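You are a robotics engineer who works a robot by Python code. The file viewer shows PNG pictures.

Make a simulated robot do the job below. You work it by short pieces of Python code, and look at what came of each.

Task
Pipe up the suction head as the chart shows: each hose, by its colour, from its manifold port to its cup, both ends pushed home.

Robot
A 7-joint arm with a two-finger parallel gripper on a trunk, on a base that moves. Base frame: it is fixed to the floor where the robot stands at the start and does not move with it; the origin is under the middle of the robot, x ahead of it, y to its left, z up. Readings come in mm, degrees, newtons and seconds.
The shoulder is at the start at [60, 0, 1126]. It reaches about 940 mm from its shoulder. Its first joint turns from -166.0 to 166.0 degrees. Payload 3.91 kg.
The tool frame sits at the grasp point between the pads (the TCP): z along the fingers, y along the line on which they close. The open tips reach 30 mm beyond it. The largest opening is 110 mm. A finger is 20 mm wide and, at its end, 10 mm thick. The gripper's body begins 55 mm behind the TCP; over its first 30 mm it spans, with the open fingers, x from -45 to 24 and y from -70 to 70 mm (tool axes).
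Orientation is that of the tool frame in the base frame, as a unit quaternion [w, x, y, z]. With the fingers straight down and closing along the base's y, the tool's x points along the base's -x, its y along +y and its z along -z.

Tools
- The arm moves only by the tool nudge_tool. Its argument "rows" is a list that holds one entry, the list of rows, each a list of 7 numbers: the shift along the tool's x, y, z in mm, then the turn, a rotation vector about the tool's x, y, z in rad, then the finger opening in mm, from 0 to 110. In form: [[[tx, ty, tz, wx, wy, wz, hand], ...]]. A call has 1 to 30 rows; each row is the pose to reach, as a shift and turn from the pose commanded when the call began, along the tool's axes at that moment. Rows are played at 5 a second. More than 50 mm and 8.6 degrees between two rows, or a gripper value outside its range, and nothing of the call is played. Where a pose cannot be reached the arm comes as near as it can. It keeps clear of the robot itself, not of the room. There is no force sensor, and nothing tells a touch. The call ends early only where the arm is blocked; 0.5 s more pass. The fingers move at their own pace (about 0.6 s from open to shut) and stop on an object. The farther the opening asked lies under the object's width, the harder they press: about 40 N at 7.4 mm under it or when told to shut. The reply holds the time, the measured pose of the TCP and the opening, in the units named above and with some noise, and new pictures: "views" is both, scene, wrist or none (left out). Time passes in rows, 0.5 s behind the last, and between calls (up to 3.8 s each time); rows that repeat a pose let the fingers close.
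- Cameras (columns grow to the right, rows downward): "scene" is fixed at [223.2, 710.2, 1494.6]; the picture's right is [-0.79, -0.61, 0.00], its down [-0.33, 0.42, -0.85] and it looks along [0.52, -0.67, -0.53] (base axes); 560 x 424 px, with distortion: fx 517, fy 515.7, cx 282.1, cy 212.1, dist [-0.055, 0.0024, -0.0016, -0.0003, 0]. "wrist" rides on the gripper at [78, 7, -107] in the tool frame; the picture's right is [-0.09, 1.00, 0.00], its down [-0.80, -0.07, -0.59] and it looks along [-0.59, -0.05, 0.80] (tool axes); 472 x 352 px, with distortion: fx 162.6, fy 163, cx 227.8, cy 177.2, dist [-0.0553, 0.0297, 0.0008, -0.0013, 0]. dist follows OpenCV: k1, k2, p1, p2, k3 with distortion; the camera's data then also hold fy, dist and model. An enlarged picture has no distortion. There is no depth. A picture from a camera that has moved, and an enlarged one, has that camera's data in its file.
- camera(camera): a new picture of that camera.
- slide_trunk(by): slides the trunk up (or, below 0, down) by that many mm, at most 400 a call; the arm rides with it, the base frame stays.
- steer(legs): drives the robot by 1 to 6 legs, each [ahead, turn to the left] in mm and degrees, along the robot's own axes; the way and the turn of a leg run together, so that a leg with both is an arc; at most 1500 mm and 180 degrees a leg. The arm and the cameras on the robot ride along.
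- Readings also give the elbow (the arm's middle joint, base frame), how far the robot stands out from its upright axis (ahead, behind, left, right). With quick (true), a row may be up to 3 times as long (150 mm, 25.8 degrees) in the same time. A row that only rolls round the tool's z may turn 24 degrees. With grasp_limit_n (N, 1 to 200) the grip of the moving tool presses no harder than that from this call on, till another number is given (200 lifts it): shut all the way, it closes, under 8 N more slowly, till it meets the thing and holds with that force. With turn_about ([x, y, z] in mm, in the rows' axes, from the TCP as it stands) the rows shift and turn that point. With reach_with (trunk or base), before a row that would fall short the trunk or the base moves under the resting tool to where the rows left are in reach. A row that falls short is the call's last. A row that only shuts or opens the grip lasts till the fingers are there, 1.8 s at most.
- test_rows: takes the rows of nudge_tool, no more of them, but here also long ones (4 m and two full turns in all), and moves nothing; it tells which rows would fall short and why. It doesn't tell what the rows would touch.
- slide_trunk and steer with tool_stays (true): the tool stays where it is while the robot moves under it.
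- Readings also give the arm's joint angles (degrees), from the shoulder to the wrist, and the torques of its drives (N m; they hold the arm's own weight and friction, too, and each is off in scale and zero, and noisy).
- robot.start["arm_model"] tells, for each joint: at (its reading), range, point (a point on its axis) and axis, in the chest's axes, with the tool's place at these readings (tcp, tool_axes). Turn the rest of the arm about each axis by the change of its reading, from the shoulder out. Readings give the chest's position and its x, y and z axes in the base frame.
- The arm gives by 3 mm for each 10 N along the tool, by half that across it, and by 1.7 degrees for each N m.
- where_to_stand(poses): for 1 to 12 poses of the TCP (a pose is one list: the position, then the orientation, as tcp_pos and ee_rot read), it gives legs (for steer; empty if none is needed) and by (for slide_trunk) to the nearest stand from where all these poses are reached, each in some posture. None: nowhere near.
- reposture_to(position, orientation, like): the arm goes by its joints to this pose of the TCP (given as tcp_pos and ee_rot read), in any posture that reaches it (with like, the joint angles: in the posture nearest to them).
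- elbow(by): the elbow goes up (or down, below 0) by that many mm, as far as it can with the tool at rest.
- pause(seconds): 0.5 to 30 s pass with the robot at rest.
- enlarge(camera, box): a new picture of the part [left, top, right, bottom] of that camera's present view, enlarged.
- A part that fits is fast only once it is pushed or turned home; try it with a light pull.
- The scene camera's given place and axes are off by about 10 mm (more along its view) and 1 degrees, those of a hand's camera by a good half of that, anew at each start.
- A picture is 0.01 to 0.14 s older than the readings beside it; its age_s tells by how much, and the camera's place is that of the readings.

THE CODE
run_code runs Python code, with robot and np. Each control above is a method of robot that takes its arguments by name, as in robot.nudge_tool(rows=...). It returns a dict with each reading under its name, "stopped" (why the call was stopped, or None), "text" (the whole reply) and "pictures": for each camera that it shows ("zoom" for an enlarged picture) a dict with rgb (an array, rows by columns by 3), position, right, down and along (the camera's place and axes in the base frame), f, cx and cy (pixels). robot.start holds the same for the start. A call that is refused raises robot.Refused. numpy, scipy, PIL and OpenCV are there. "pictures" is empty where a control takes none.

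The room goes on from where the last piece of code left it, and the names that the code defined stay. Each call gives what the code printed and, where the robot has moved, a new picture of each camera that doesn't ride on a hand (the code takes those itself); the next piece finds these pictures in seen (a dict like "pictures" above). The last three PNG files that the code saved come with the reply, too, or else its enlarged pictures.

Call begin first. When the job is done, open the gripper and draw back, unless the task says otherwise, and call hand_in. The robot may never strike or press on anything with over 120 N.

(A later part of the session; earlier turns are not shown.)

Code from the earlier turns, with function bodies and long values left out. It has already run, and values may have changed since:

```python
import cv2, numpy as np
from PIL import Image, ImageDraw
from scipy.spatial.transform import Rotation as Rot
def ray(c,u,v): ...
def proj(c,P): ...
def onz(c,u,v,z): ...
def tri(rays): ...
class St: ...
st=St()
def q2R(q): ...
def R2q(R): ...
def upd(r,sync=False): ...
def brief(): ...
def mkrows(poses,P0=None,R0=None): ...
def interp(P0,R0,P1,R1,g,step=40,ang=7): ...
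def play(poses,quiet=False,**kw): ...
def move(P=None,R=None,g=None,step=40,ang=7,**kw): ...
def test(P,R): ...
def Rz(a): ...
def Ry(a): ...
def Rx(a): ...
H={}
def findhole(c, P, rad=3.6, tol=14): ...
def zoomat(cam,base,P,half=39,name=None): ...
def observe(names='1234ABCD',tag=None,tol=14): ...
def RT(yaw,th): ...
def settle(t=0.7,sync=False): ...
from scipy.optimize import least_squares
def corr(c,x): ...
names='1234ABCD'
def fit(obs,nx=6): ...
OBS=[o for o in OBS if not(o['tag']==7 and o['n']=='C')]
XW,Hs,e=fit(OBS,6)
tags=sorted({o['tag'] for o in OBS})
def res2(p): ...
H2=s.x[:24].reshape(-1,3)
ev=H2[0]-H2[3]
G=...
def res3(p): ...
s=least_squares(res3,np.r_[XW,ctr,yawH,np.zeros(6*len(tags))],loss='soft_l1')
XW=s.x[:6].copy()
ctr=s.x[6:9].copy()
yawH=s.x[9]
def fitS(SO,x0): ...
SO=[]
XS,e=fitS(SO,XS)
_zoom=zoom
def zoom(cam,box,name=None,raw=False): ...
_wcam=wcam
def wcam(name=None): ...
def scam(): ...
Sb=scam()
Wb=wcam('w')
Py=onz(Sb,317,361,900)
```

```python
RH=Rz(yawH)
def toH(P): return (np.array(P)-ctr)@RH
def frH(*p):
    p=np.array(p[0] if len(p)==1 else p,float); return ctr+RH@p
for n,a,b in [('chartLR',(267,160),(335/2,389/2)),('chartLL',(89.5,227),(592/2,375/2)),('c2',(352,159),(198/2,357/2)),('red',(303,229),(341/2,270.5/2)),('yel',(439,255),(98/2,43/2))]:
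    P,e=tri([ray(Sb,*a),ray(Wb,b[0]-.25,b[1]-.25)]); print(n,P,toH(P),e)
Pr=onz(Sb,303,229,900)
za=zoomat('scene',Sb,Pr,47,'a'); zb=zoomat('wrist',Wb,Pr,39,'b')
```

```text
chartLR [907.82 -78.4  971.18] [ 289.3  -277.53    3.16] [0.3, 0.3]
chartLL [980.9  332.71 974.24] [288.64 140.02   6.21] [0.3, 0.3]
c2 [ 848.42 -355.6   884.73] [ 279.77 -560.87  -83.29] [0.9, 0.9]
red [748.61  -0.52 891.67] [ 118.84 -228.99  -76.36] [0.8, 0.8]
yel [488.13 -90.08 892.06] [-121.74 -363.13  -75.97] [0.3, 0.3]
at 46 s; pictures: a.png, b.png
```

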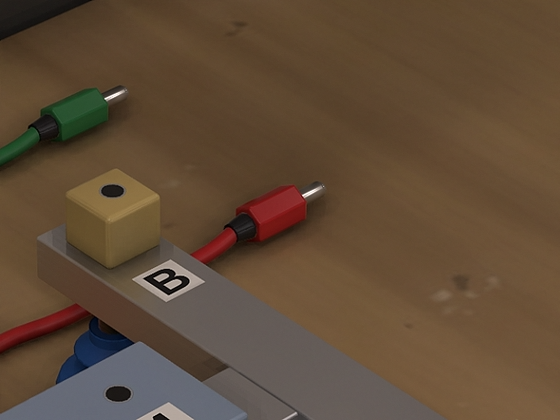

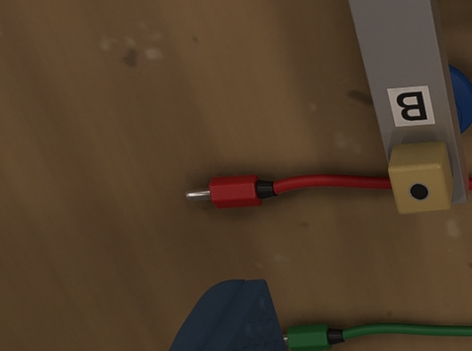

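```python
T,e1=tri([ray(za,325,187),ray(zb,186,195)]); B_,e2=tri([ray(za,228,236),ray(zb,275,188)]); print(T,e1,B_,e2,np.linalg.norm(T-B_))
DIM=dict(af=14.,Lb=24.,Ls=14.,rs=3.5,Lc=9.)
def score(rgb,col):
    f=cv2.GaussianBlur(rgb.astype(np.float32),(0,0),0.7); R,Gc,B=f[...,0],f[...,1],f[...,2]; S=R+Gc+B+12
    if col=='red': return (R-1.0*Gc)/S-0.30
    if col=='green': return (Gc-R)/S-0.10
    if col=='blue': return (B-R)/S-0.30
    if col=='yellow': return (0.5*(R+Gc)-B)/S-0.335
def frame(a,roll=0):
    a=a/np.linalg.norm(a); ref=np.array([0,0,1.]) if abs(a[2])<0.8 else np.array([1.,0,0])
    e1=np.cross(ref,a); e1/=np.linalg.norm(e1); e2=np.cross(a,e1)
    return np.stack([e1,e2,a],1)@Rz(roll)
# plug pose: F = centre of the body's front face, M columns: corner direction, flat normal, axis (toward the stem tip)
def hexpts(F,M,D=None):
    D=D or DIM; r=D['af']/np.sqrt(3); an=np.radians(np.arange(6)*60)
    ring=np.stack([r*np.cos(an),r*np.sin(an),0*an],1)
    return F+np.r_[ring,ring-[0,0,D['Lb']]]@M.T
def stempts(F,M,D=None):
    D=D or DIM; an=np.radians(np.arange(24)*15); o=[]
    for h,r in [(0,D['rs'])]+[(D['Ls']-D['rs']+D['rs']*np.sin(t),D['rs']*np.cos(t)) for t in np.radians([0,20,40,60,80])]:
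        o.append(np.stack([r*np.cos(an),r*np.sin(an),0*an+h],1))
    return F+np.concatenate(o)@M.T
def hull(uv): return cv2.convexHull(uv.astype(np.float32))[:,0].astype(float)
def sdist(poly,pts):
    a=poly; b=np.roll(poly,-1,0); t=b-a; L=np.linalg.norm(t,axis=1); ok=L>1e-6; a=a[ok]; t=t[ok]/L[ok,None]
    n=np.stack([t[:,1],-t[:,0]],1)
    if ((poly.mean(0)-a)*n).sum(1).mean()>0: n=-n
    return (((pts[:,None]-a[None])*n[None]).sum(2)).max(1)
def contour(c,col,F,M):
    sc=score(c['rgb'],col); k=3
    big=cv2.resize(sc,None,fx=k,fy=k,interpolation=cv2.INTER_LINEAR)
    m=cv2.morphologyEx((big>0).astype(np.uint8),cv2.MORPH_OPEN,np.ones((5,5),np.uint8))
    n,lab,stt,cen=cv2.connectedComponentsWithStats(m)
    pm=np.zeros(m.shape,np.uint8); cv2.fillConvexPoly(pm,((hull(proj(c,hexpts(F,M)))+.5)*k).astype(np.int32),1)
    cnt=np.bincount(lab[pm>0],minlength=n); cnt[0]=0
    if cnt.max()==0: return None
    mm=(lab==cnt.argmax()).astype(np.uint8)
    cs=max(cv2.findContours(mm,cv2.RETR_EXTERNAL,cv2.CHAIN_APPROX_NONE)[0],key=len)[:,0].astype(float)
    return ((cs+.5)/k-.5)[::4]
def draw(c,F,M,name,pts=None,k=2,extra=()):
    im=Image.fromarray(np.clip(c['rgb']*1.35,0,255).astype(np.uint8)).resize((c['rgb'].shape[1]*k,c['rgb'].shape[0]*k),Image.BICUBIC); d=ImageDraw.Draw(im)
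    T=lambda uv:[tuple((p+.5)*k-.5) for p in uv]
    if F is not None:
        h=hull(proj(c,hexpts(F,M))); d.line(T(np.r_[h,h[:1]]),fill=(255,255,255))
        h=hull(proj(c,stempts(F,M))); d.line(T(np.r_[h,h[:1]]),fill=(0,255,255))
    if pts is not None:
        for p in T(pts): d.point(p,fill=(255,0,255))
    for P in extra:
        x,y=T(proj(c,P))[0]; d.line([(x-5,y),(x+5,y)],fill=(0,255,0)); d.line([(x,y-5),(x,y+5)],fill=(0,255,0))
    if name: im.save(name+'.png')
    return im
def fitplug(cams,col,F,M,dims=False,prior=None,show='abc',rolls=(0,20,40)):
    cons=[contour(c,col,F,M) for c in cams]
    def un(p,M0):
        D=dict(DIM)
        if dims: D['af']+=p[6]; D['Lb']+=p[7]
        return F+p[:3],M0@Rot.from_rotvec(np.radians(p[3:6])).as_matrix(),D
    def r_(p,M0):
        F1,M1,D=un(p,M0); o=[]
        for c,k in zip(cams,cons):
            if k is not None: o.append(sdist(hull(proj(c,hexpts(F1,M1,D))),k))
        o.append(p[:6]/np.array([20,20,20,30,30,100]))
        if prior: o.append(prior(F1,M1))
        return np.concatenate(o)
    best=None
    for ro in rolls:
        M0=M@Rz(ro); p=np.zeros(8 if dims else 6)
        for fs in (4,1,0.5):
            s=least_squares(r_,p,args=(M0,),loss='cauchy',f_scale=fs,diff_step=None,x_scale=1.0,jac=lambda p,M0:np.stack([(r_(p+0.02*e,M0)-r_(p-0.02*e,M0))/0.04 for e in np.eye(len(p))],1),max_nfev=40); p=s.x
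        if best is None or s.cost<best[0]: best=(s.cost,un(p,M0),np.median(abs(s.fun)))
    F1,M1,D=best[1]
    for c,k,nm in zip(cams,cons,show): draw(c,F1,M1,nm,k)
    print('fit cost',round(best[0],1),'med',round(best[2],2),'F',F1,'H',toH(F1),'axis',M1[:,2],'corner',M1[:,0],D if dims else '')
    return F1,M1
a=(T-B_)/np.linalg.norm(T-B_)
F,M=fitplug([za,zb],'red',T-14*a,frame(a),dims=True)
```

```text
[747.56 -26.71 887.77] [0.4, 0.4] [756.93  16.29 885.78] [0.3, 0.3] 44.05093764135375
fit cost 34.8 med 0.19 F [750.64 -12.53 887.23] H [ 122.96 -240.45  -80.8 ] axis [-0.18 -0.98 -0.  ] corner [ 0.85 -0.16  0.5 ] {'af': np.float64(12.848516794538519), 'Lb': np.float64(20.906453003701564), 'Ls': 14.0, 'rs': 3.5, 'Lc': 9.0}
at 46 s; pictures: a.png, b.png
```

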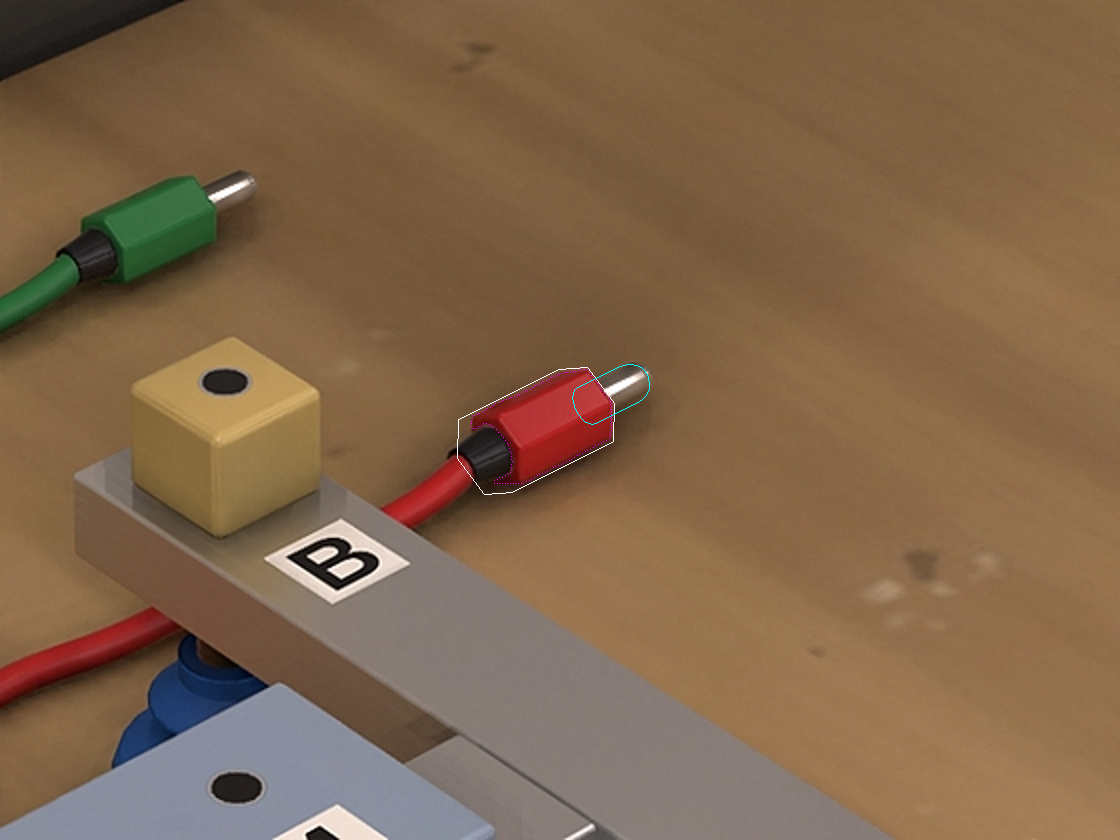

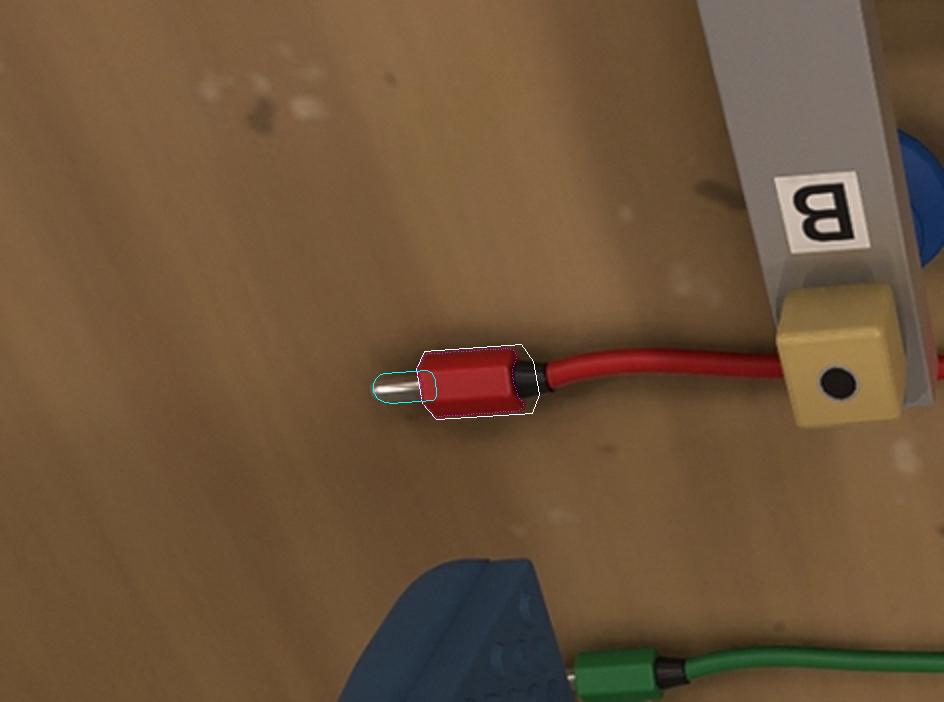

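```python
def grip(g,n=4,**kw): 
    return play([(st.cP,st.cR,g)]*n,**kw)
def tool2w(p): return st.P+np.array(p,float)@st.R.T
def drawf(c,name,w,im=None,k=2):
    im=im or draw(c,None,None,None); d=ImageDraw.Draw(im)
    for s_ in (1,-1):
        pts=np.array([[10,s_*w/2,-10],[10,s_*w/2,30],[-10,s_*w/2,30],[-10,s_*w/2,-10]])
        uv=proj(c,c['P']+pts@c['R'].T); d.line([tuple((p+.5)*k-.5) for p in uv],fill=(255,255,0))
        pts=np.array([[10,s_*w/2,30],[10,s_*(w/2+10),30],[10,s_*(w/2+10),10]])
        uv=proj(c,c['P']+pts@c['R'].T); d.line([tuple((p+.5)*k-.5) for p in uv],fill=(255,255,0))
    im.save(name+'.png')
settle()
b=wcam(); z=zoomat('wrist',b,tool2w([0,55,18])); drawf(z,'a',st.w)
z=zoomat('wrist',b,tool2w([0,-55,18])); drawf(z,'b',st.w)
grip(24); b=wcam(); z=zoomat('wrist',b,tool2w([0,0,18])); drawf(z,'c',st.w)
print((b['position']-st.P)@st.R, b['along']@st.R)
```

```text
t 47.6 P [ 639.   198.8 1199.5] dP [-1.  -1.2 -0.5] dR [-0.07 -0.13  0.09] w 24.3 J [-42.6, 12.0, -30.7, 100.7, 4.5, 59.1, 10.5] stop None
[  77.22    2.53 -114.9 ] [-0.6  -0.05  0.8 ]
at 48 s; pictures: scene, a.png, b.png, c.png
```

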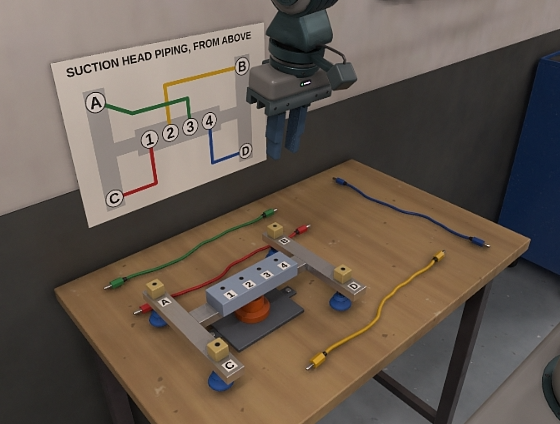

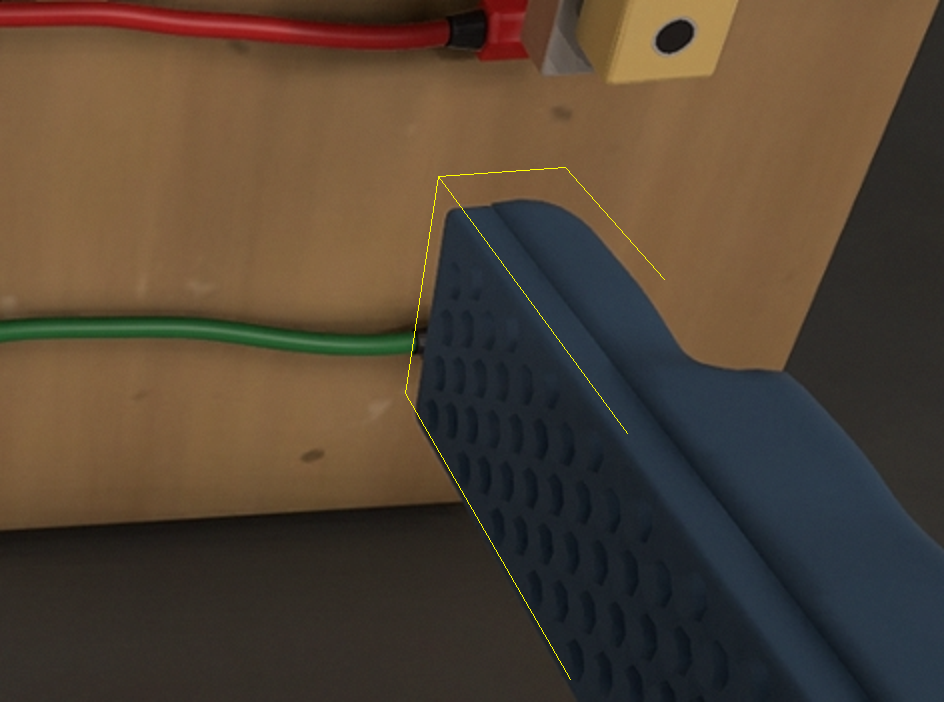

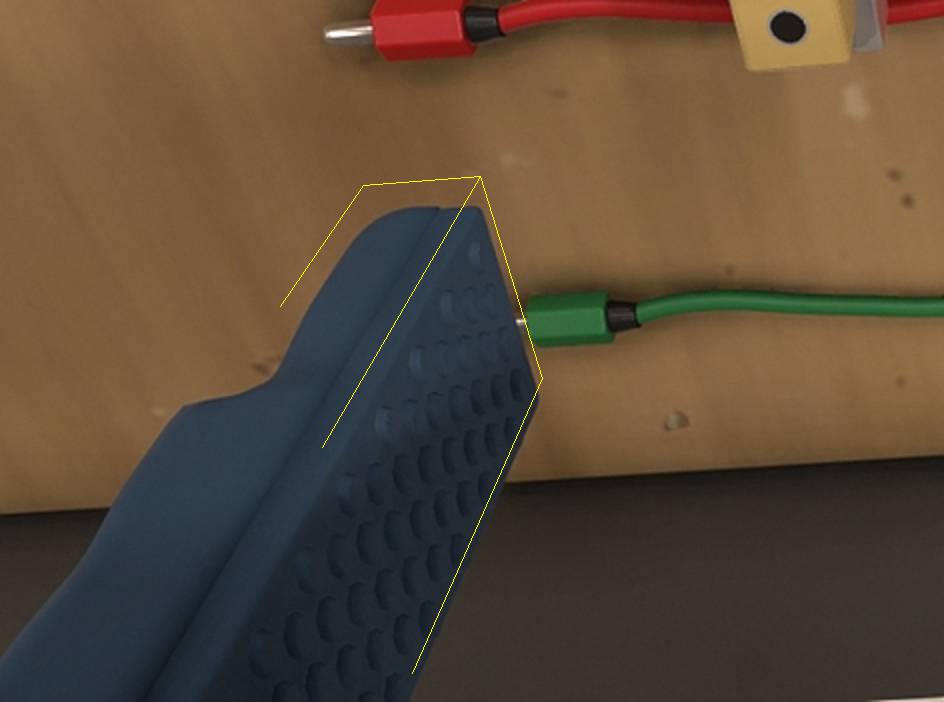

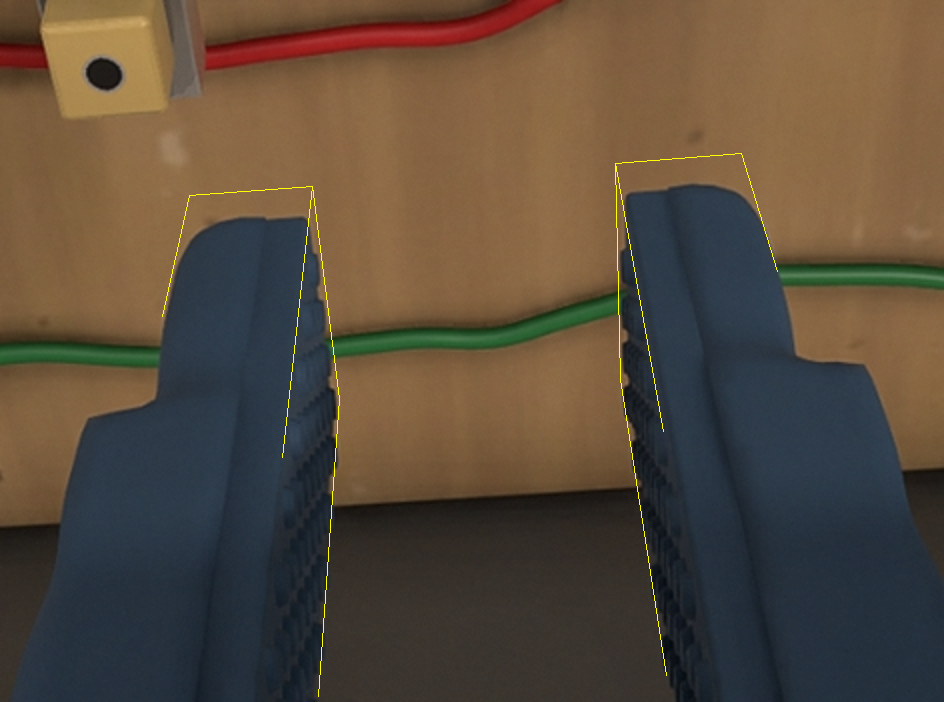

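```python
FO=np.array([-1.6,0,-0.8])   # true fingers relative to the reported tool frame, as the hand camera sees them
DIM.update(af=13.,Lb=21.5,Ls=14.5,rs=3.0)
Py=onz(Sb,439,255,887); print(Py,toH(Py))
Rg=RT(80,-45)
Pp=Py-Rg@[0,0,30+70]
print(test(Pp,Rg))
move([520,-20,1150],RT(80,-10),g=40)
move(Pp+[0,0,30],Rg); settle()
b=wcam('w'); zb=zoomat('wrist',b,Py,39,'b'); za=zoomat('scene',Sb,Py,47,'a')
```

```text
[490.41 -96.61 887.  ] [-118.34 -369.15  -81.03]
every row is in reach
t 50.8 P [ 520.2  -20.9 1149.1] dP [ 0.2 -0.9 -0.9] dR [ 0.22 -0.07  0.07] w 40.2 J [-16.9, 6.6, -30.4, 115.4, -7.3, 56.8, -99.9] stop None
t 52.5 P [502.3 -27.  988. ] dP [-0.39 -0.03  0.29] dR [-0.26  0.02 -0.19] w 40.2 J [-40.3, 35.7, -42.9, 131.1, -45.2, 31.6, -46.3] stop None
at 53 s; pictures: scene, w.png, b.png, a.png
```

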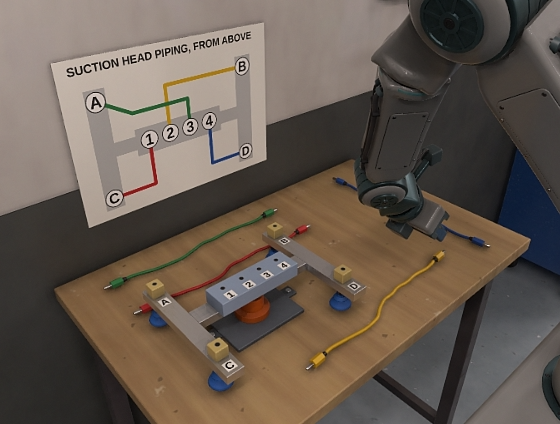

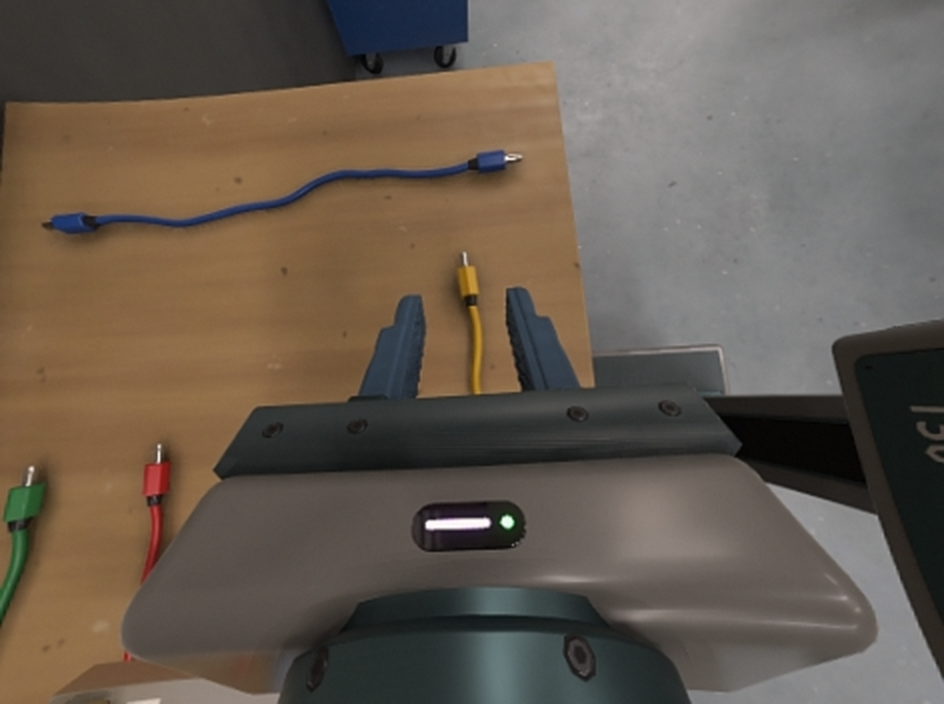

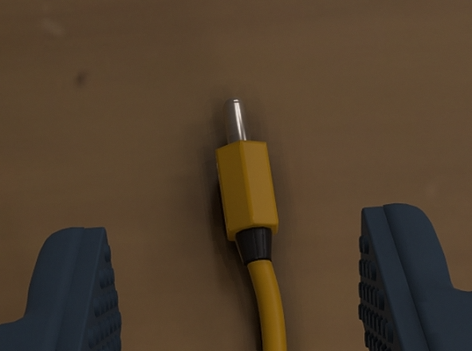

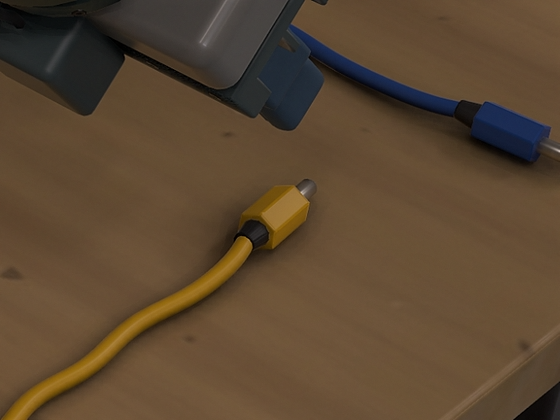

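```python
T,e1=tri([ray(za,312,184),ray(zb,234,99)]); B_,e2=tri([ray(za,245,240),ray(zb,259,261)]); print(T,e1,B_,e2,np.linalg.norm(T-B_))
a=(T-B_)/np.linalg.norm(T-B_)
F,M=fitplug([za,zb],'yellow',T-14*a,frame(a),dims=True)
```

```text
[ 486.53 -116.71  887.42] [0.8, 0.8] [490.62 -72.72 888.34] [0.7, 0.7] 44.188971883304106
fit cost 145.8 med 2.03 F [ 490.09 -104.91  887.88] H [-117.19 -377.39  -80.15] axis [-0.09 -0.95  0.29] corner [0.89 0.06 0.45] {'af': np.float64(7.0650695741518), 'Lb': np.float64(21.333671591418813), 'Ls': 14.5, 'rs': 3.0, 'Lc': 9.0}
at 53 s; pictures: a.png, b.png
```

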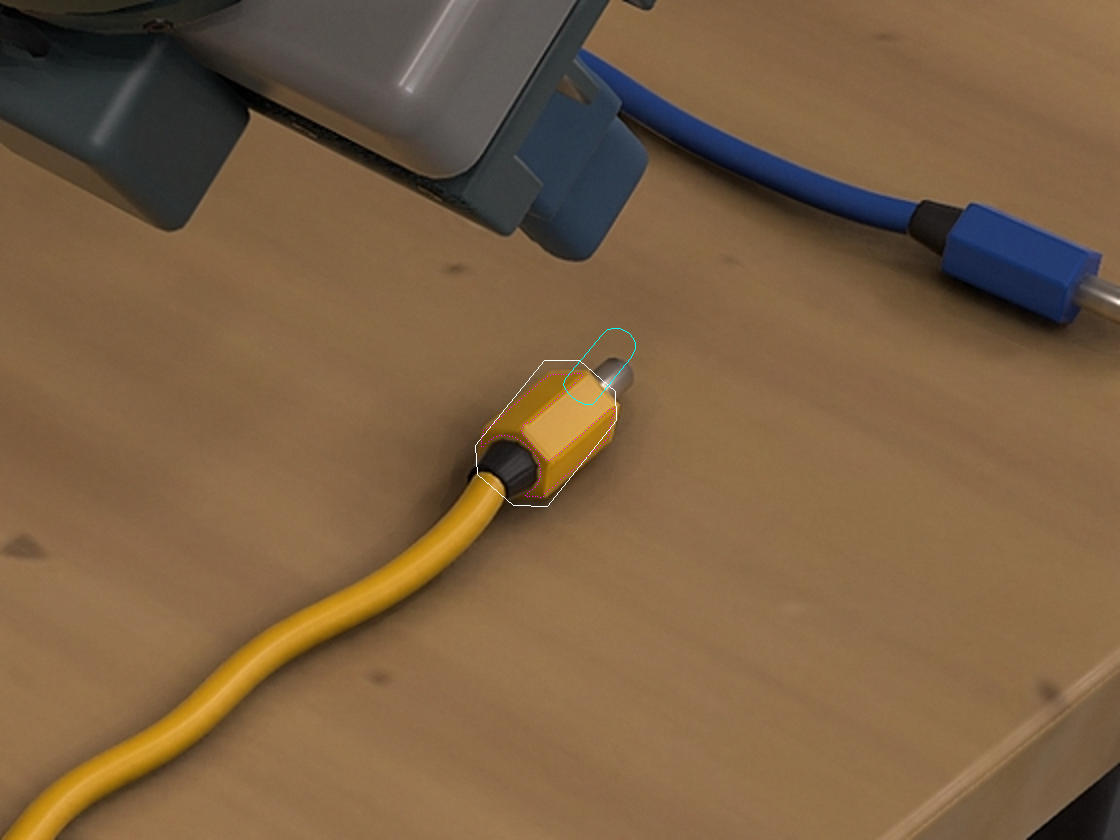

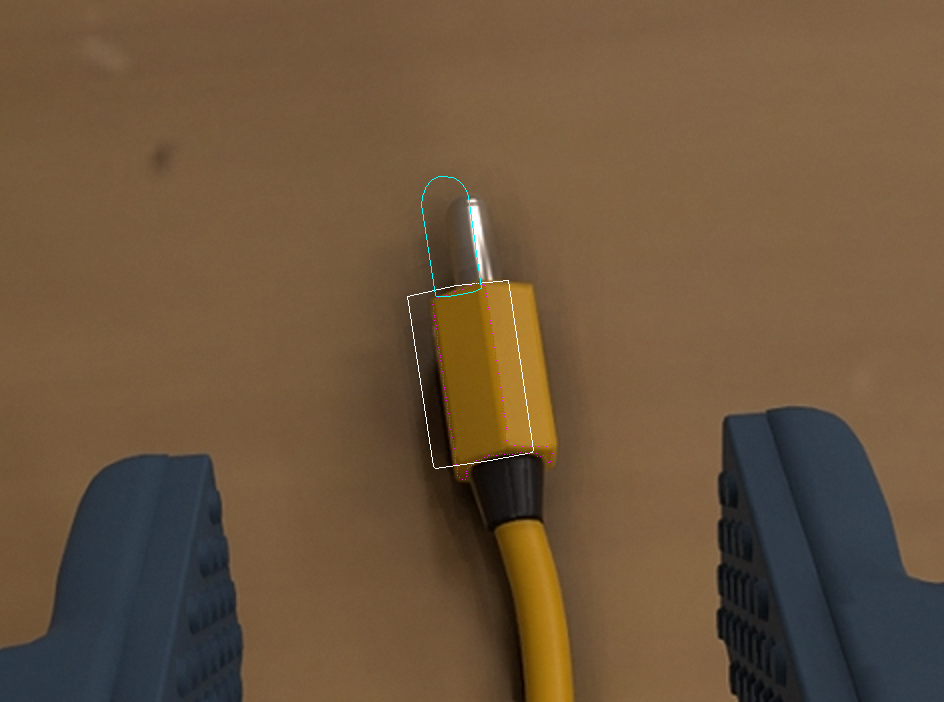

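```python
for c,pts in [(zb,[(228,185),(245,185),(258,185),(268,185),(290,185),(210,185),(350,60)]),(za,[(262,205),(275,203),(287,205),(292,222),(330,230),(300,240),(240,215)])]:
    for u,v in pts:
        p=c['rgb'][v-1:v+2,u-1:u+2].reshape(-1,3).mean(0); print((u,v),p,round(float(score(c['rgb'],'yellow')[v,u]),3))
```

```text
(228, 185) [93.22 64.56 11.56] 0.037
(245, 185) [106.67  73.67   9.56] 0.062
(258, 185) [131.67  95.56  34.78] -0.048
(268, 185) [134.    98.    34.44] -0.043
(290, 185) [86.78 64.89 44.  ] -0.182
(210, 185) [45.33 34.89 25.44] -0.211
(350, 60) [95.33 73.22 51.78] -0.195
(262, 205) [107.89  76.33  15.  ] 0.028
(275, 203) [149.33 110.44  40.67] -0.053
(287, 205) [157.44 119.22  59.67] -0.109
(292, 222) [126.56  87.    14.56] 0.048
(330, 230) [102.78  78.22  52.89] -0.182
(300, 240) [81.89 61.89 41.11] -0.178
(240, 215) [72.67 52.44 25.78] -0.107
at 53 s; pictures: none, as the robot has not moved
```

```python
def score(rgb,col):
    f=cv2.GaussianBlur(rgb.astype(np.float32),(0,0),0.6); R,Gc,B=f[...,0],f[...,1],f[...,2]; S=R+Gc+B+12
    if col=='red': return (R-1.0*Gc)/(S+40)-0.20
    if col=='green': return (Gc-R)/(S+40)-0.06
    if col=='blue': return (B-R)/(S+40)-0.2
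    if col=='yellow': return (0.5*(R+Gc)-B)/(S+88)-0.165
F,M=fitplug([za,zb],'yellow',T-14*a,frame(a,30),dims=True)
```

```text
fit cost 84.6 med 0.28 F [ 487.59 -102.16  889.28] H [-120.13 -375.12  -78.75] axis [-0.1  -1.    0.02] corner [ 0.86 -0.07  0.51] {'af': np.float64(13.019338039469813), 'Lb': np.float64(20.860329989418233), 'Ls': 14.5, 'rs': 3.0, 'Lc': 9.0}
at 53 s; pictures: a.png, b.png
```

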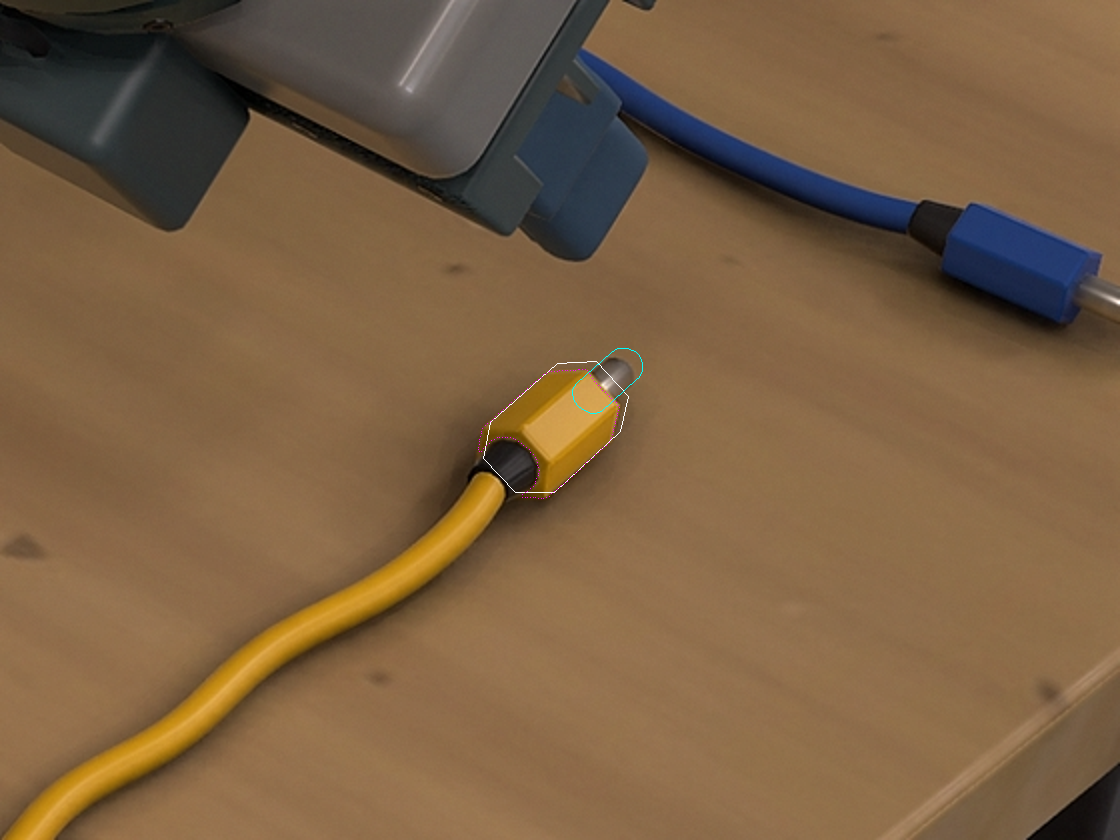

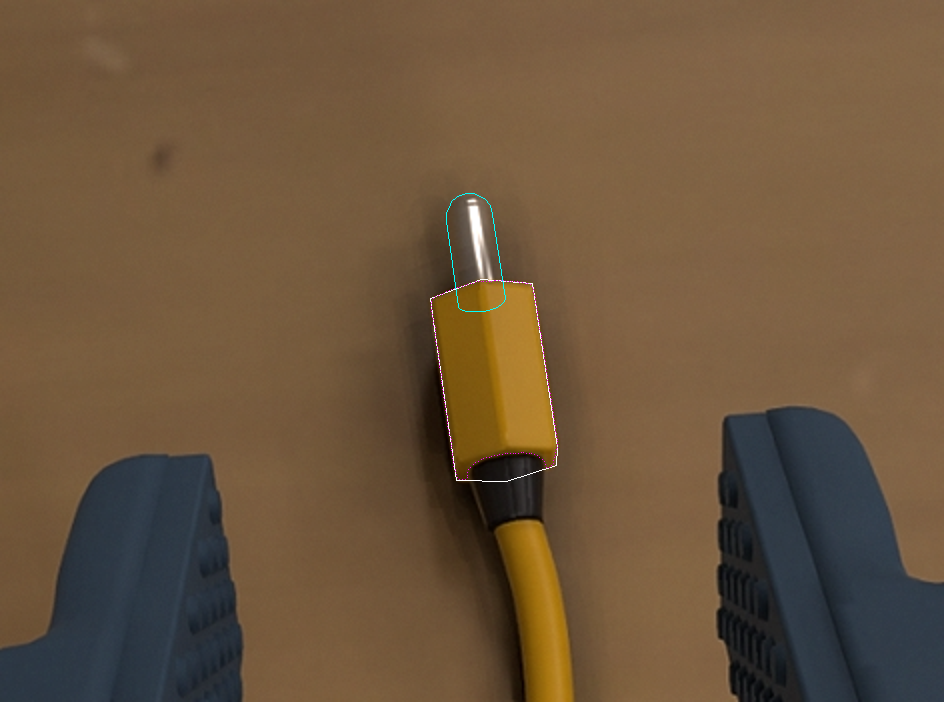

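```python
DIM.update(af=13.,Lb=21.,Ls=14.,rs=2.8)
def goto(P,R=None,g=None,it=2,tol=0.35,**kw):
    # closed loop on the measured pose
    P=np.array(P,float); R=st.R if R is None else R
    dP=st.P-st.cP; dR=st.R@st.cR.T
    move(P-dP,dR.T@R,g,quiet=True,**kw); settle(0.5)
    for i in range(it):
        e=P-st.P; er=Rot.from_matrix(R@st.R.T)
        if np.linalg.norm(e)<tol and np.degrees(er.magnitude())<0.25: break
        move(st.cP+e,er.as_matrix()@st.cR,quiet=True); settle(0.5)
    print('goto err',st.P-P,np.degrees(Rot.from_matrix(st.R@R.T).as_rotvec()),'w',st.w,'J',st.r['joint angles'])
def inhand(phi,h=5.3,s=15.0):
    p=np.radians(phi); a=np.array([np.cos(p),0,np.sin(p)]); up=np.array([np.sin(p),0,-np.cos(p)])
    return np.array([-10,0,30])+FO+h*up+s*a,a,up
def grasppose(F,a,phi,up=(0,0,1),**kw):
    a=a/np.linalg.norm(a); up=np.array(up,float); up=up-a*(up@a); up/=np.linalg.norm(up)
    p=np.radians(phi); x=a*np.cos(p)+up*np.sin(p); z=a*np.sin(p)-up*np.cos(p)
    R=np.stack([x,np.cross(z,x),z],1)
    return F-R@inhand(phi,**kw)[0],R
def look(col,F,M,scene=False,prior=None,rolls=(0,),dims=False):
    C=F-4*M[:,2]; b=wcam(); cs=[zoomat('wrist',b,C,39)]
    if scene: cs.append(zoomat('scene',Sb,C,47))
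    st.cs=cs
    F,M=fitplug(cs,col,F,M,prior=prior,rolls=rolls,dims=dims)
    print(' in tool',(F-st.P)@st.R,'axis',M[:,2]@st.R,'phi',np.degrees(np.arctan2(M[:,2]@st.R[:,2],M[:,2]@st.R[:,0])).round(1))
    return F,M
a=M[:,2]*[1,1,0]
Pg,Rg=grasppose(F,a,50)
goto(Pg+[0,0,22],Rg,g=32)
flat=lambda F,M:np.array([M[2,2]/0.003])
F,M=look('yellow',F,M,prior=flat)
```

```text
goto err [0.94 0.99 0.96] [-0.07  0.23 -0.16] w 32.2 J [-42.5, 53.6, -50.9, 133.0, -55.7, 13.9, -34.0]
fit cost 39.3 med 0.37 F [ 489.84 -101.81  891.78] H [-117.98 -374.37  -76.25] axis [-0.09 -0.97  0.24] corner [0.86 0.05 0.51] 
 in tool [-13.33  -1.61  50.8 ] axis [ 0.81 -0.    0.59] phi 35.9
at 56 s; pictures: scene, a.png
```

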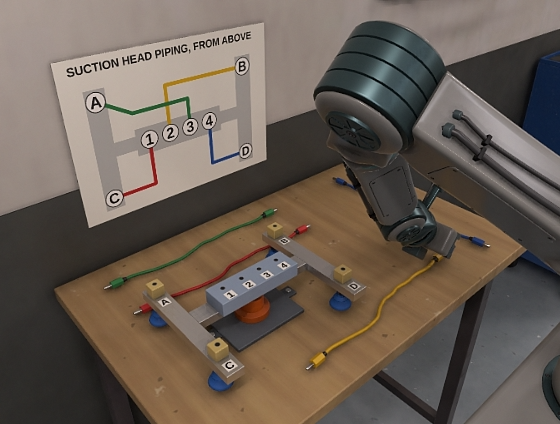

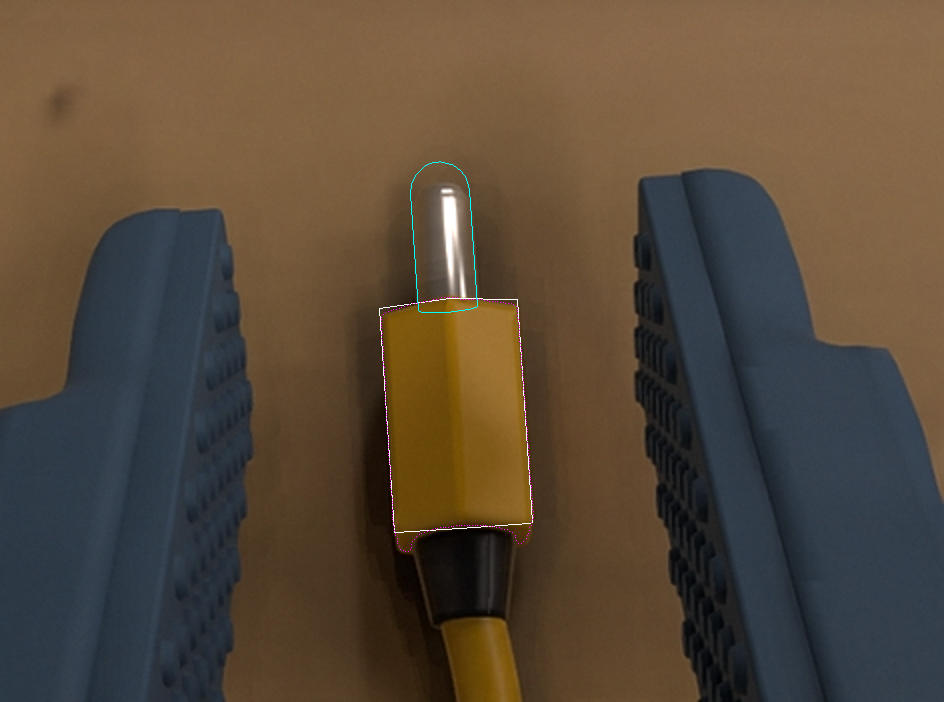

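```python
DIM.update(rb=4.6,re=3.4,Lc=7.5)
def bootpts(F,M,D=None):
    D=D or DIM; an=np.radians(np.arange(24)*15)
    return F+np.concatenate([np.stack([r*np.cos(an),r*np.sin(an),0*an+h],1) for h,r in [(-D['Lb'],D['rb']),(-D['Lb']-D['Lc'],D['re'])]])@M.T
def fproj(c,P):
    P=P-c['position']; z=P@c['along']
    return np.stack([c['f']*(P@c['right'])/z+c['cx'],c['f']*(P@c['down'])/z+c['cy']],1)
def hull(uv): return uv[cv2.convexHull(uv.astype(np.float32),returnPoints=False)[:,0]]
def bodyres(c,k,F,M,D):
    d=sdist(hull(fproj(c,hexpts(F,M,D))),k); h=(c['position']-F)@M[:,2]
    if h<-D['Lb']: d=np.maximum(d,-sdist(hull(fproj(c,bootpts(F,M,D))),k))
    if h>0: d=np.maximum(d,-sdist(hull(fproj(c,stempts(F,M,D))),k))
    return d
_draw=draw
def draw(c,F,M,name,pts=None,k=2,extra=()):
    im=_draw(c,F,M,None,pts,k,extra)
    if F is not None:
        h=hull(proj(c,bootpts(F,M))); ImageDraw.Draw(im).line([tuple((p+.5)*k-.5) for p in np.r_[h,h[:1]]],fill=(255,128,0))
    if name: im.save(name+'.png')
    return im
def fitplug(cams,col,F,M,dims=False,prior=None,show='abc',rolls=(0,),tips=None,scales=(6,3,1.5,0.8)):
    cons=[contour(c,col,F,M) for c in cams]; dk=list(dims) if dims else []
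    def un(p,M0):
        D=dict(DIM)
        for i,k in enumerate(dk): D[k]+=p[6+i]
        return F+p[:3],M0@Rot.from_rotvec(np.radians(p[3:6])).as_matrix(),D
    N=sum(len(k) for k in cons if k is not None)
    def r_(p,M0):
        F1,M1,D=un(p,M0); o=[bodyres(c,k,F1,M1,D) for c,k in zip(cams,cons) if k is not None]
        o.append(p[:6]/np.array([10,10,10,10,10,20]))
        if prior: o.append(prior(F1,M1))
        if tips:
            for c,t in zip(cams,tips):
                if t is not None: o.append((fproj(c,(F1+M1[:,2]*(D['Ls']-0.3))[None])[0]-t)*3)
        return np.concatenate(o)
    best=None
    for ro in rolls:
        M0=M@Rz(ro); p=np.zeros(6+len(dk))
        for fs in scales:
            for it in range(7):
                r0=r_(p,M0); w=np.ones(len(r0)); w[:N]=1/np.sqrt(1+(r0[:N]/fs)**2)
                J=np.stack([(r_(p+0.02*e,M0)-r0)/0.02 for e in np.eye(len(p))],1)*w[:,None]
                p=p-np.linalg.solve(J.T@J+0.05*np.eye(len(p)),J.T@(r0*w))
        r0=r_(p,M0); cost=np.log1p((r0[:N]/0.8)**2).sum()+(r0[N:]**2).sum()
        if best is None or cost<best[0]: best=(cost,un(p,M0),np.median(abs(r0[:N])))
    F1,M1,D=best[1]
    for c,k,nm in zip(cams,cons,show): draw(c,F1,M1,nm,k)
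    print('fit cost',round(best[0],1),'med',round(best[2],2),'F',F1,'H',toH(F1),'axis',M1[:,2].round(3),'corner',M1[:,0],{k:round(float(D[k]),2) for k in dk})
    return F1,M1
F0,M0=np.array([487.6,-102.2,889.3]),frame(np.array([-0.1,-1,0]),30)
F,M=fitplug(st.cs,'yellow',F0,M0,dims=['rb','Lb'],prior=flat)
F,M=fitplug([zb],'yellow',F0,M0,dims=['rb','Lb'],prior=flat)
F,M=fitplug([za],'yellow',F0,M0,dims=['rb','Lb'],prior=flat,show='b')
F,M=fitplug(st.cs,'yellow',F0,M0)
print(st.r['elbow'])
```

```text
fit cost 66.1 med 0.17 F [ 489.6  -101.85  887.58] H [-118.21 -374.46  -80.45] axis [-0.1  -0.99  0.  ] corner [ 0.89 -0.09  0.46] {'rb': 4.87, 'Lb': 21.68}
fit cost 41.3 med 0.18 F [ 487.51 -102.49  888.24] H [-120.16 -375.46  -79.79] axis [-0.1  -0.99  0.  ] corner [ 0.85 -0.08  0.51] {'rb': 4.92, 'Lb': 21.95}
fit cost 40.3 med 0.34 F [487.98 -99.23 888.88] H [-120.27 -372.17  -79.15] axis [-0.1  -0.99  0.  ] corner [ 0.85 -0.08  0.51] {'rb': 4.81, 'Lb': 21.37}
fit cost 92.3 med 0.33 F [ 490.01 -101.    890.74] H [-117.96 -373.55  -77.29] axis [-0.09 -0.99  0.06] corner [ 0.84 -0.05  0.54] {}
[446.4, 306.7, 1332.4]
at 56 s; pictures: b.png, a.png
```

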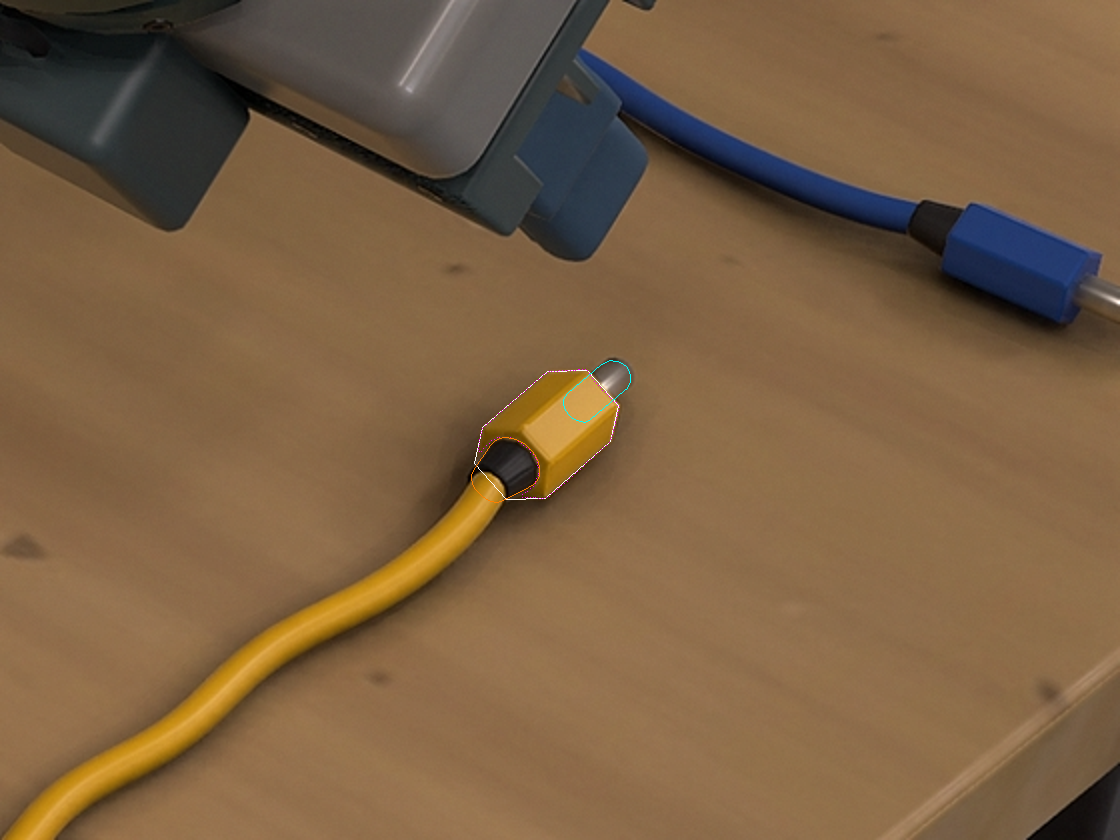

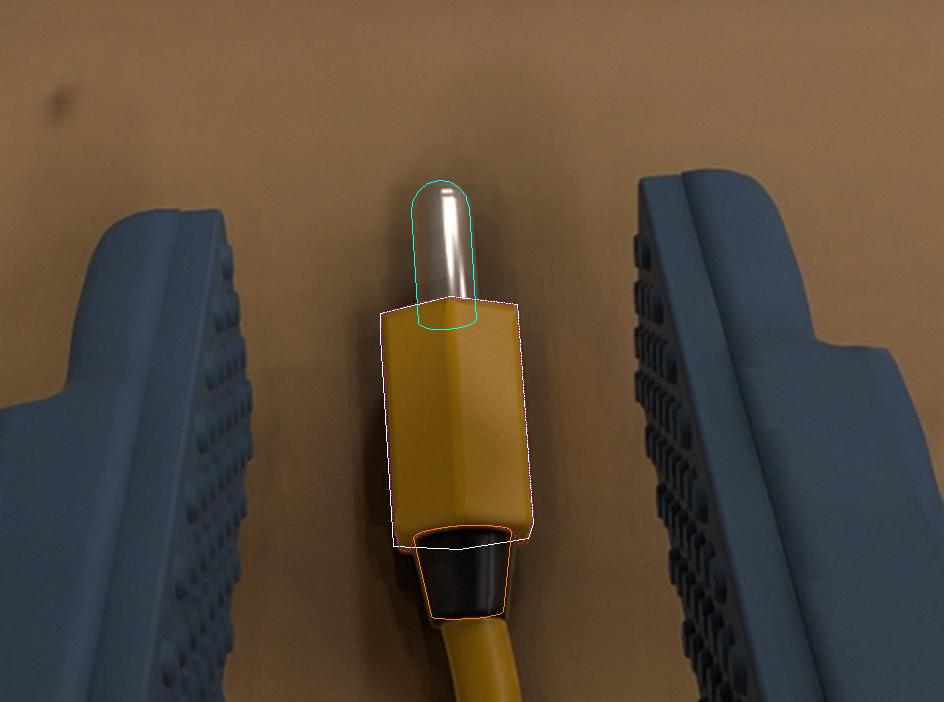

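```python
DIM.update(Lb=21.8,rb=4.9,Lc=7.3)
F,M=fitplug(st.cs,'yellow',F0,M0,prior=flat)
Pg,Rg=grasppose(F,M[:,2],50,s=15.5)
goto(Pg+[0,0,6],Rg,g=28,it=1)
F,M=look('yellow',F,M,prior=flat,scene=False)
print('want',inhand(50,s=15.5)[0])
z=zoomat('scene',Sb,F,47,'b')
```

```text
fit cost 66.6 med 0.19 F [ 489.57 -102.15  886.81] H [-118.19 -374.76  -81.22] axis [-0.1  -0.99  0.  ] corner [ 0.89 -0.09  0.45] {}
goto err [-0.17 -0.14 -1.93] [-0.02  0.26  0.07] w 27.8 J [-42.4, 57.7, -50.3, 132.1, -55.5, 11.4, -31.5]
fit cost 79.6 med 0.17 F [ 487.75 -101.8   887.88] H [-120.05 -374.74  -80.15] axis [-0.1  -0.99  0.  ] corner [ 0.89 -0.09  0.46] {}
 in tool [-0.14  1.62 39.35] axis [0.64 0.   0.77] phi 50.1
want [ 2.42  0.   37.67]
at 59 s; pictures: scene, a.png, b.png
```

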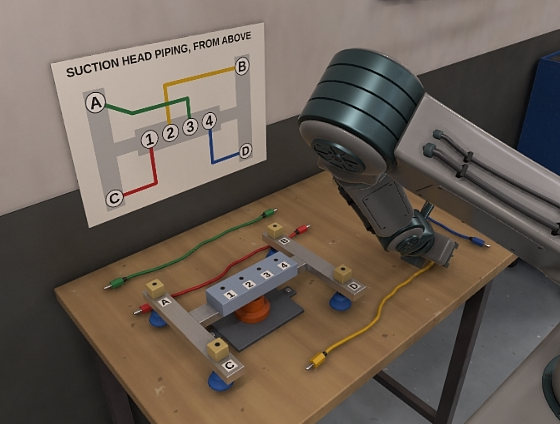

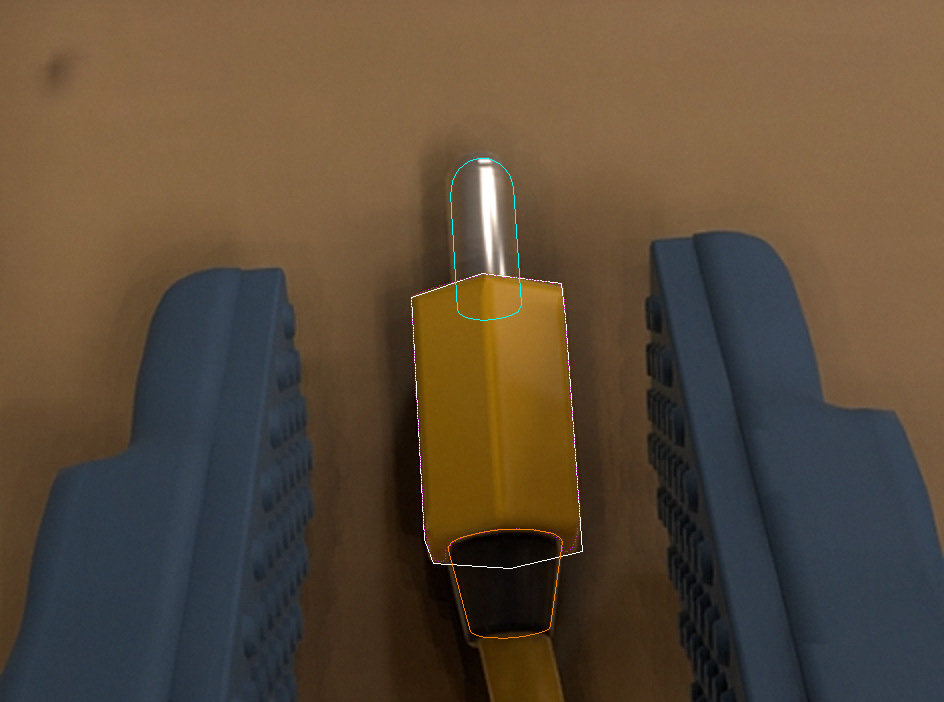

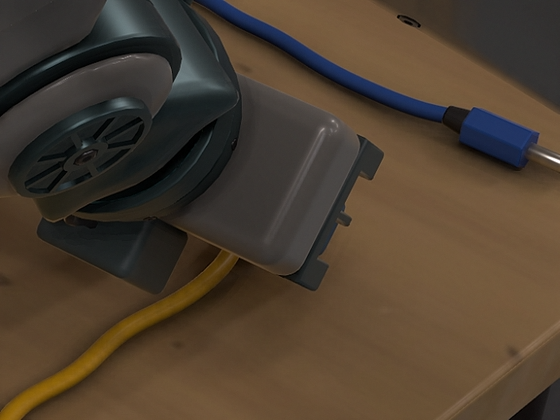

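```python
def rel(d,n=1,t=0.6,g=None):
    P0=st.P.copy(); move(st.cP+np.array(d,float),g=g,quiet=True,step=max(np.linalg.norm(d)/n,0.01)+1e-6); P1=st.P.copy(); settle(t); print('rel',np.array(d),'went',P1-P0,'then',st.P-P0,'dP',st.P-st.cP)
d=F-tool2w(inhand(50,s=15.5)[0])
rel(d)
F,M=look('yellow',F,M,prior=flat)
```

```text
rel [-1.59  0.51 -3.03] went [-1.6  1.4 -2.1] then [-2.   1.3 -2. ] dP [-0.61 -0.86  0.66]
fit cost 76.1 med 0.17 F [ 489.17 -102.52  886.76] H [-118.52 -375.2   -81.27] axis [-0.1  -0.99  0.  ] corner [ 0.88 -0.09  0.47] {}
 in tool [ 1.63 -1.98 40.06] axis [0.64 0.   0.77] phi 50.0
at 60 s; pictures: scene, a.png
```

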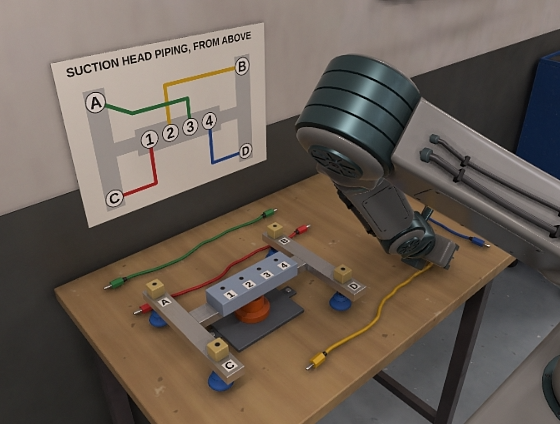

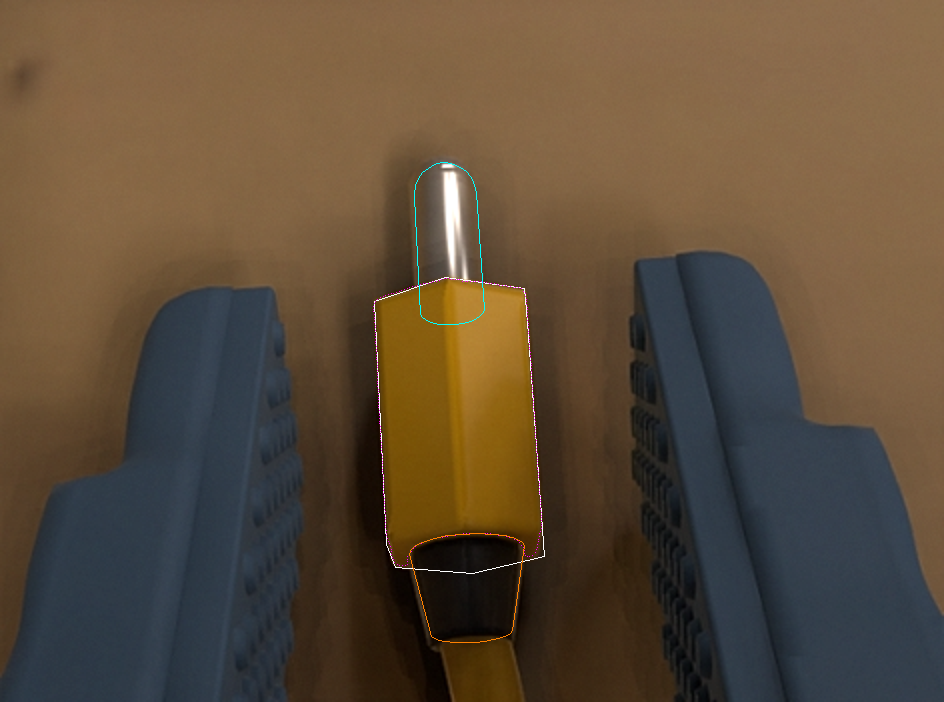

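```python
d=st.R@np.array([-0.5,-1.0,2.0])
rel(d)
F,M=look('yellow',F,M,prior=flat)
grip(16,2); grip(0,5)
F,M=look('yellow',F,M)
print(st.r['joint torques'])
```

```text
rel [ 0.87 -1.31 -1.67] went [ 0.8 -2.7 -1.6] then [ 0.8 -2.8 -1.8] dP [-0.68 -2.35  0.53]
fit cost 84.5 med 0.18 F [ 489.59 -100.78  888.36] H [-118.41 -373.4   -79.67] axis [-0.1  -0.99  0.  ] corner [ 0.88 -0.09  0.46] {}
 in tool [ 1.36 -1.15 34.44] axis [0.64 0.   0.77] phi 50.0
t 62.2 P [491.3 -73.4 909.3] dP [-0.58 -2.25  0.43] dR [-0.13  0.25 -0.07] w 16.2 J [-42.5, 58.8, -50.4, 132.1, -55.4, 10.5, -30.9] stop None
t 63.6 P [491.4 -73.3 909.2] dP [-0.48 -2.15  0.33] dR [-0.13  0.25 -0.07] w 13.5 J [-42.5, 58.8, -50.4, 132.1, -55.4, 10.6, -30.9] stop None
fit cost 79.4 med 0.3 F [ 490.25 -101.8   887.06] H [-117.58 -374.29  -80.97] axis [-0.1  -0.99  0.05] corner [ 0.84 -0.06  0.54] {}
 in tool [ 1.27 -1.72 36.04] axis [0.68 0.01 0.74] phi 47.5
[-0.77, -16.04, -4.96, -0.41, -0.15, 0.53, 0.0]
at 64 s; pictures: scene, a.png
```

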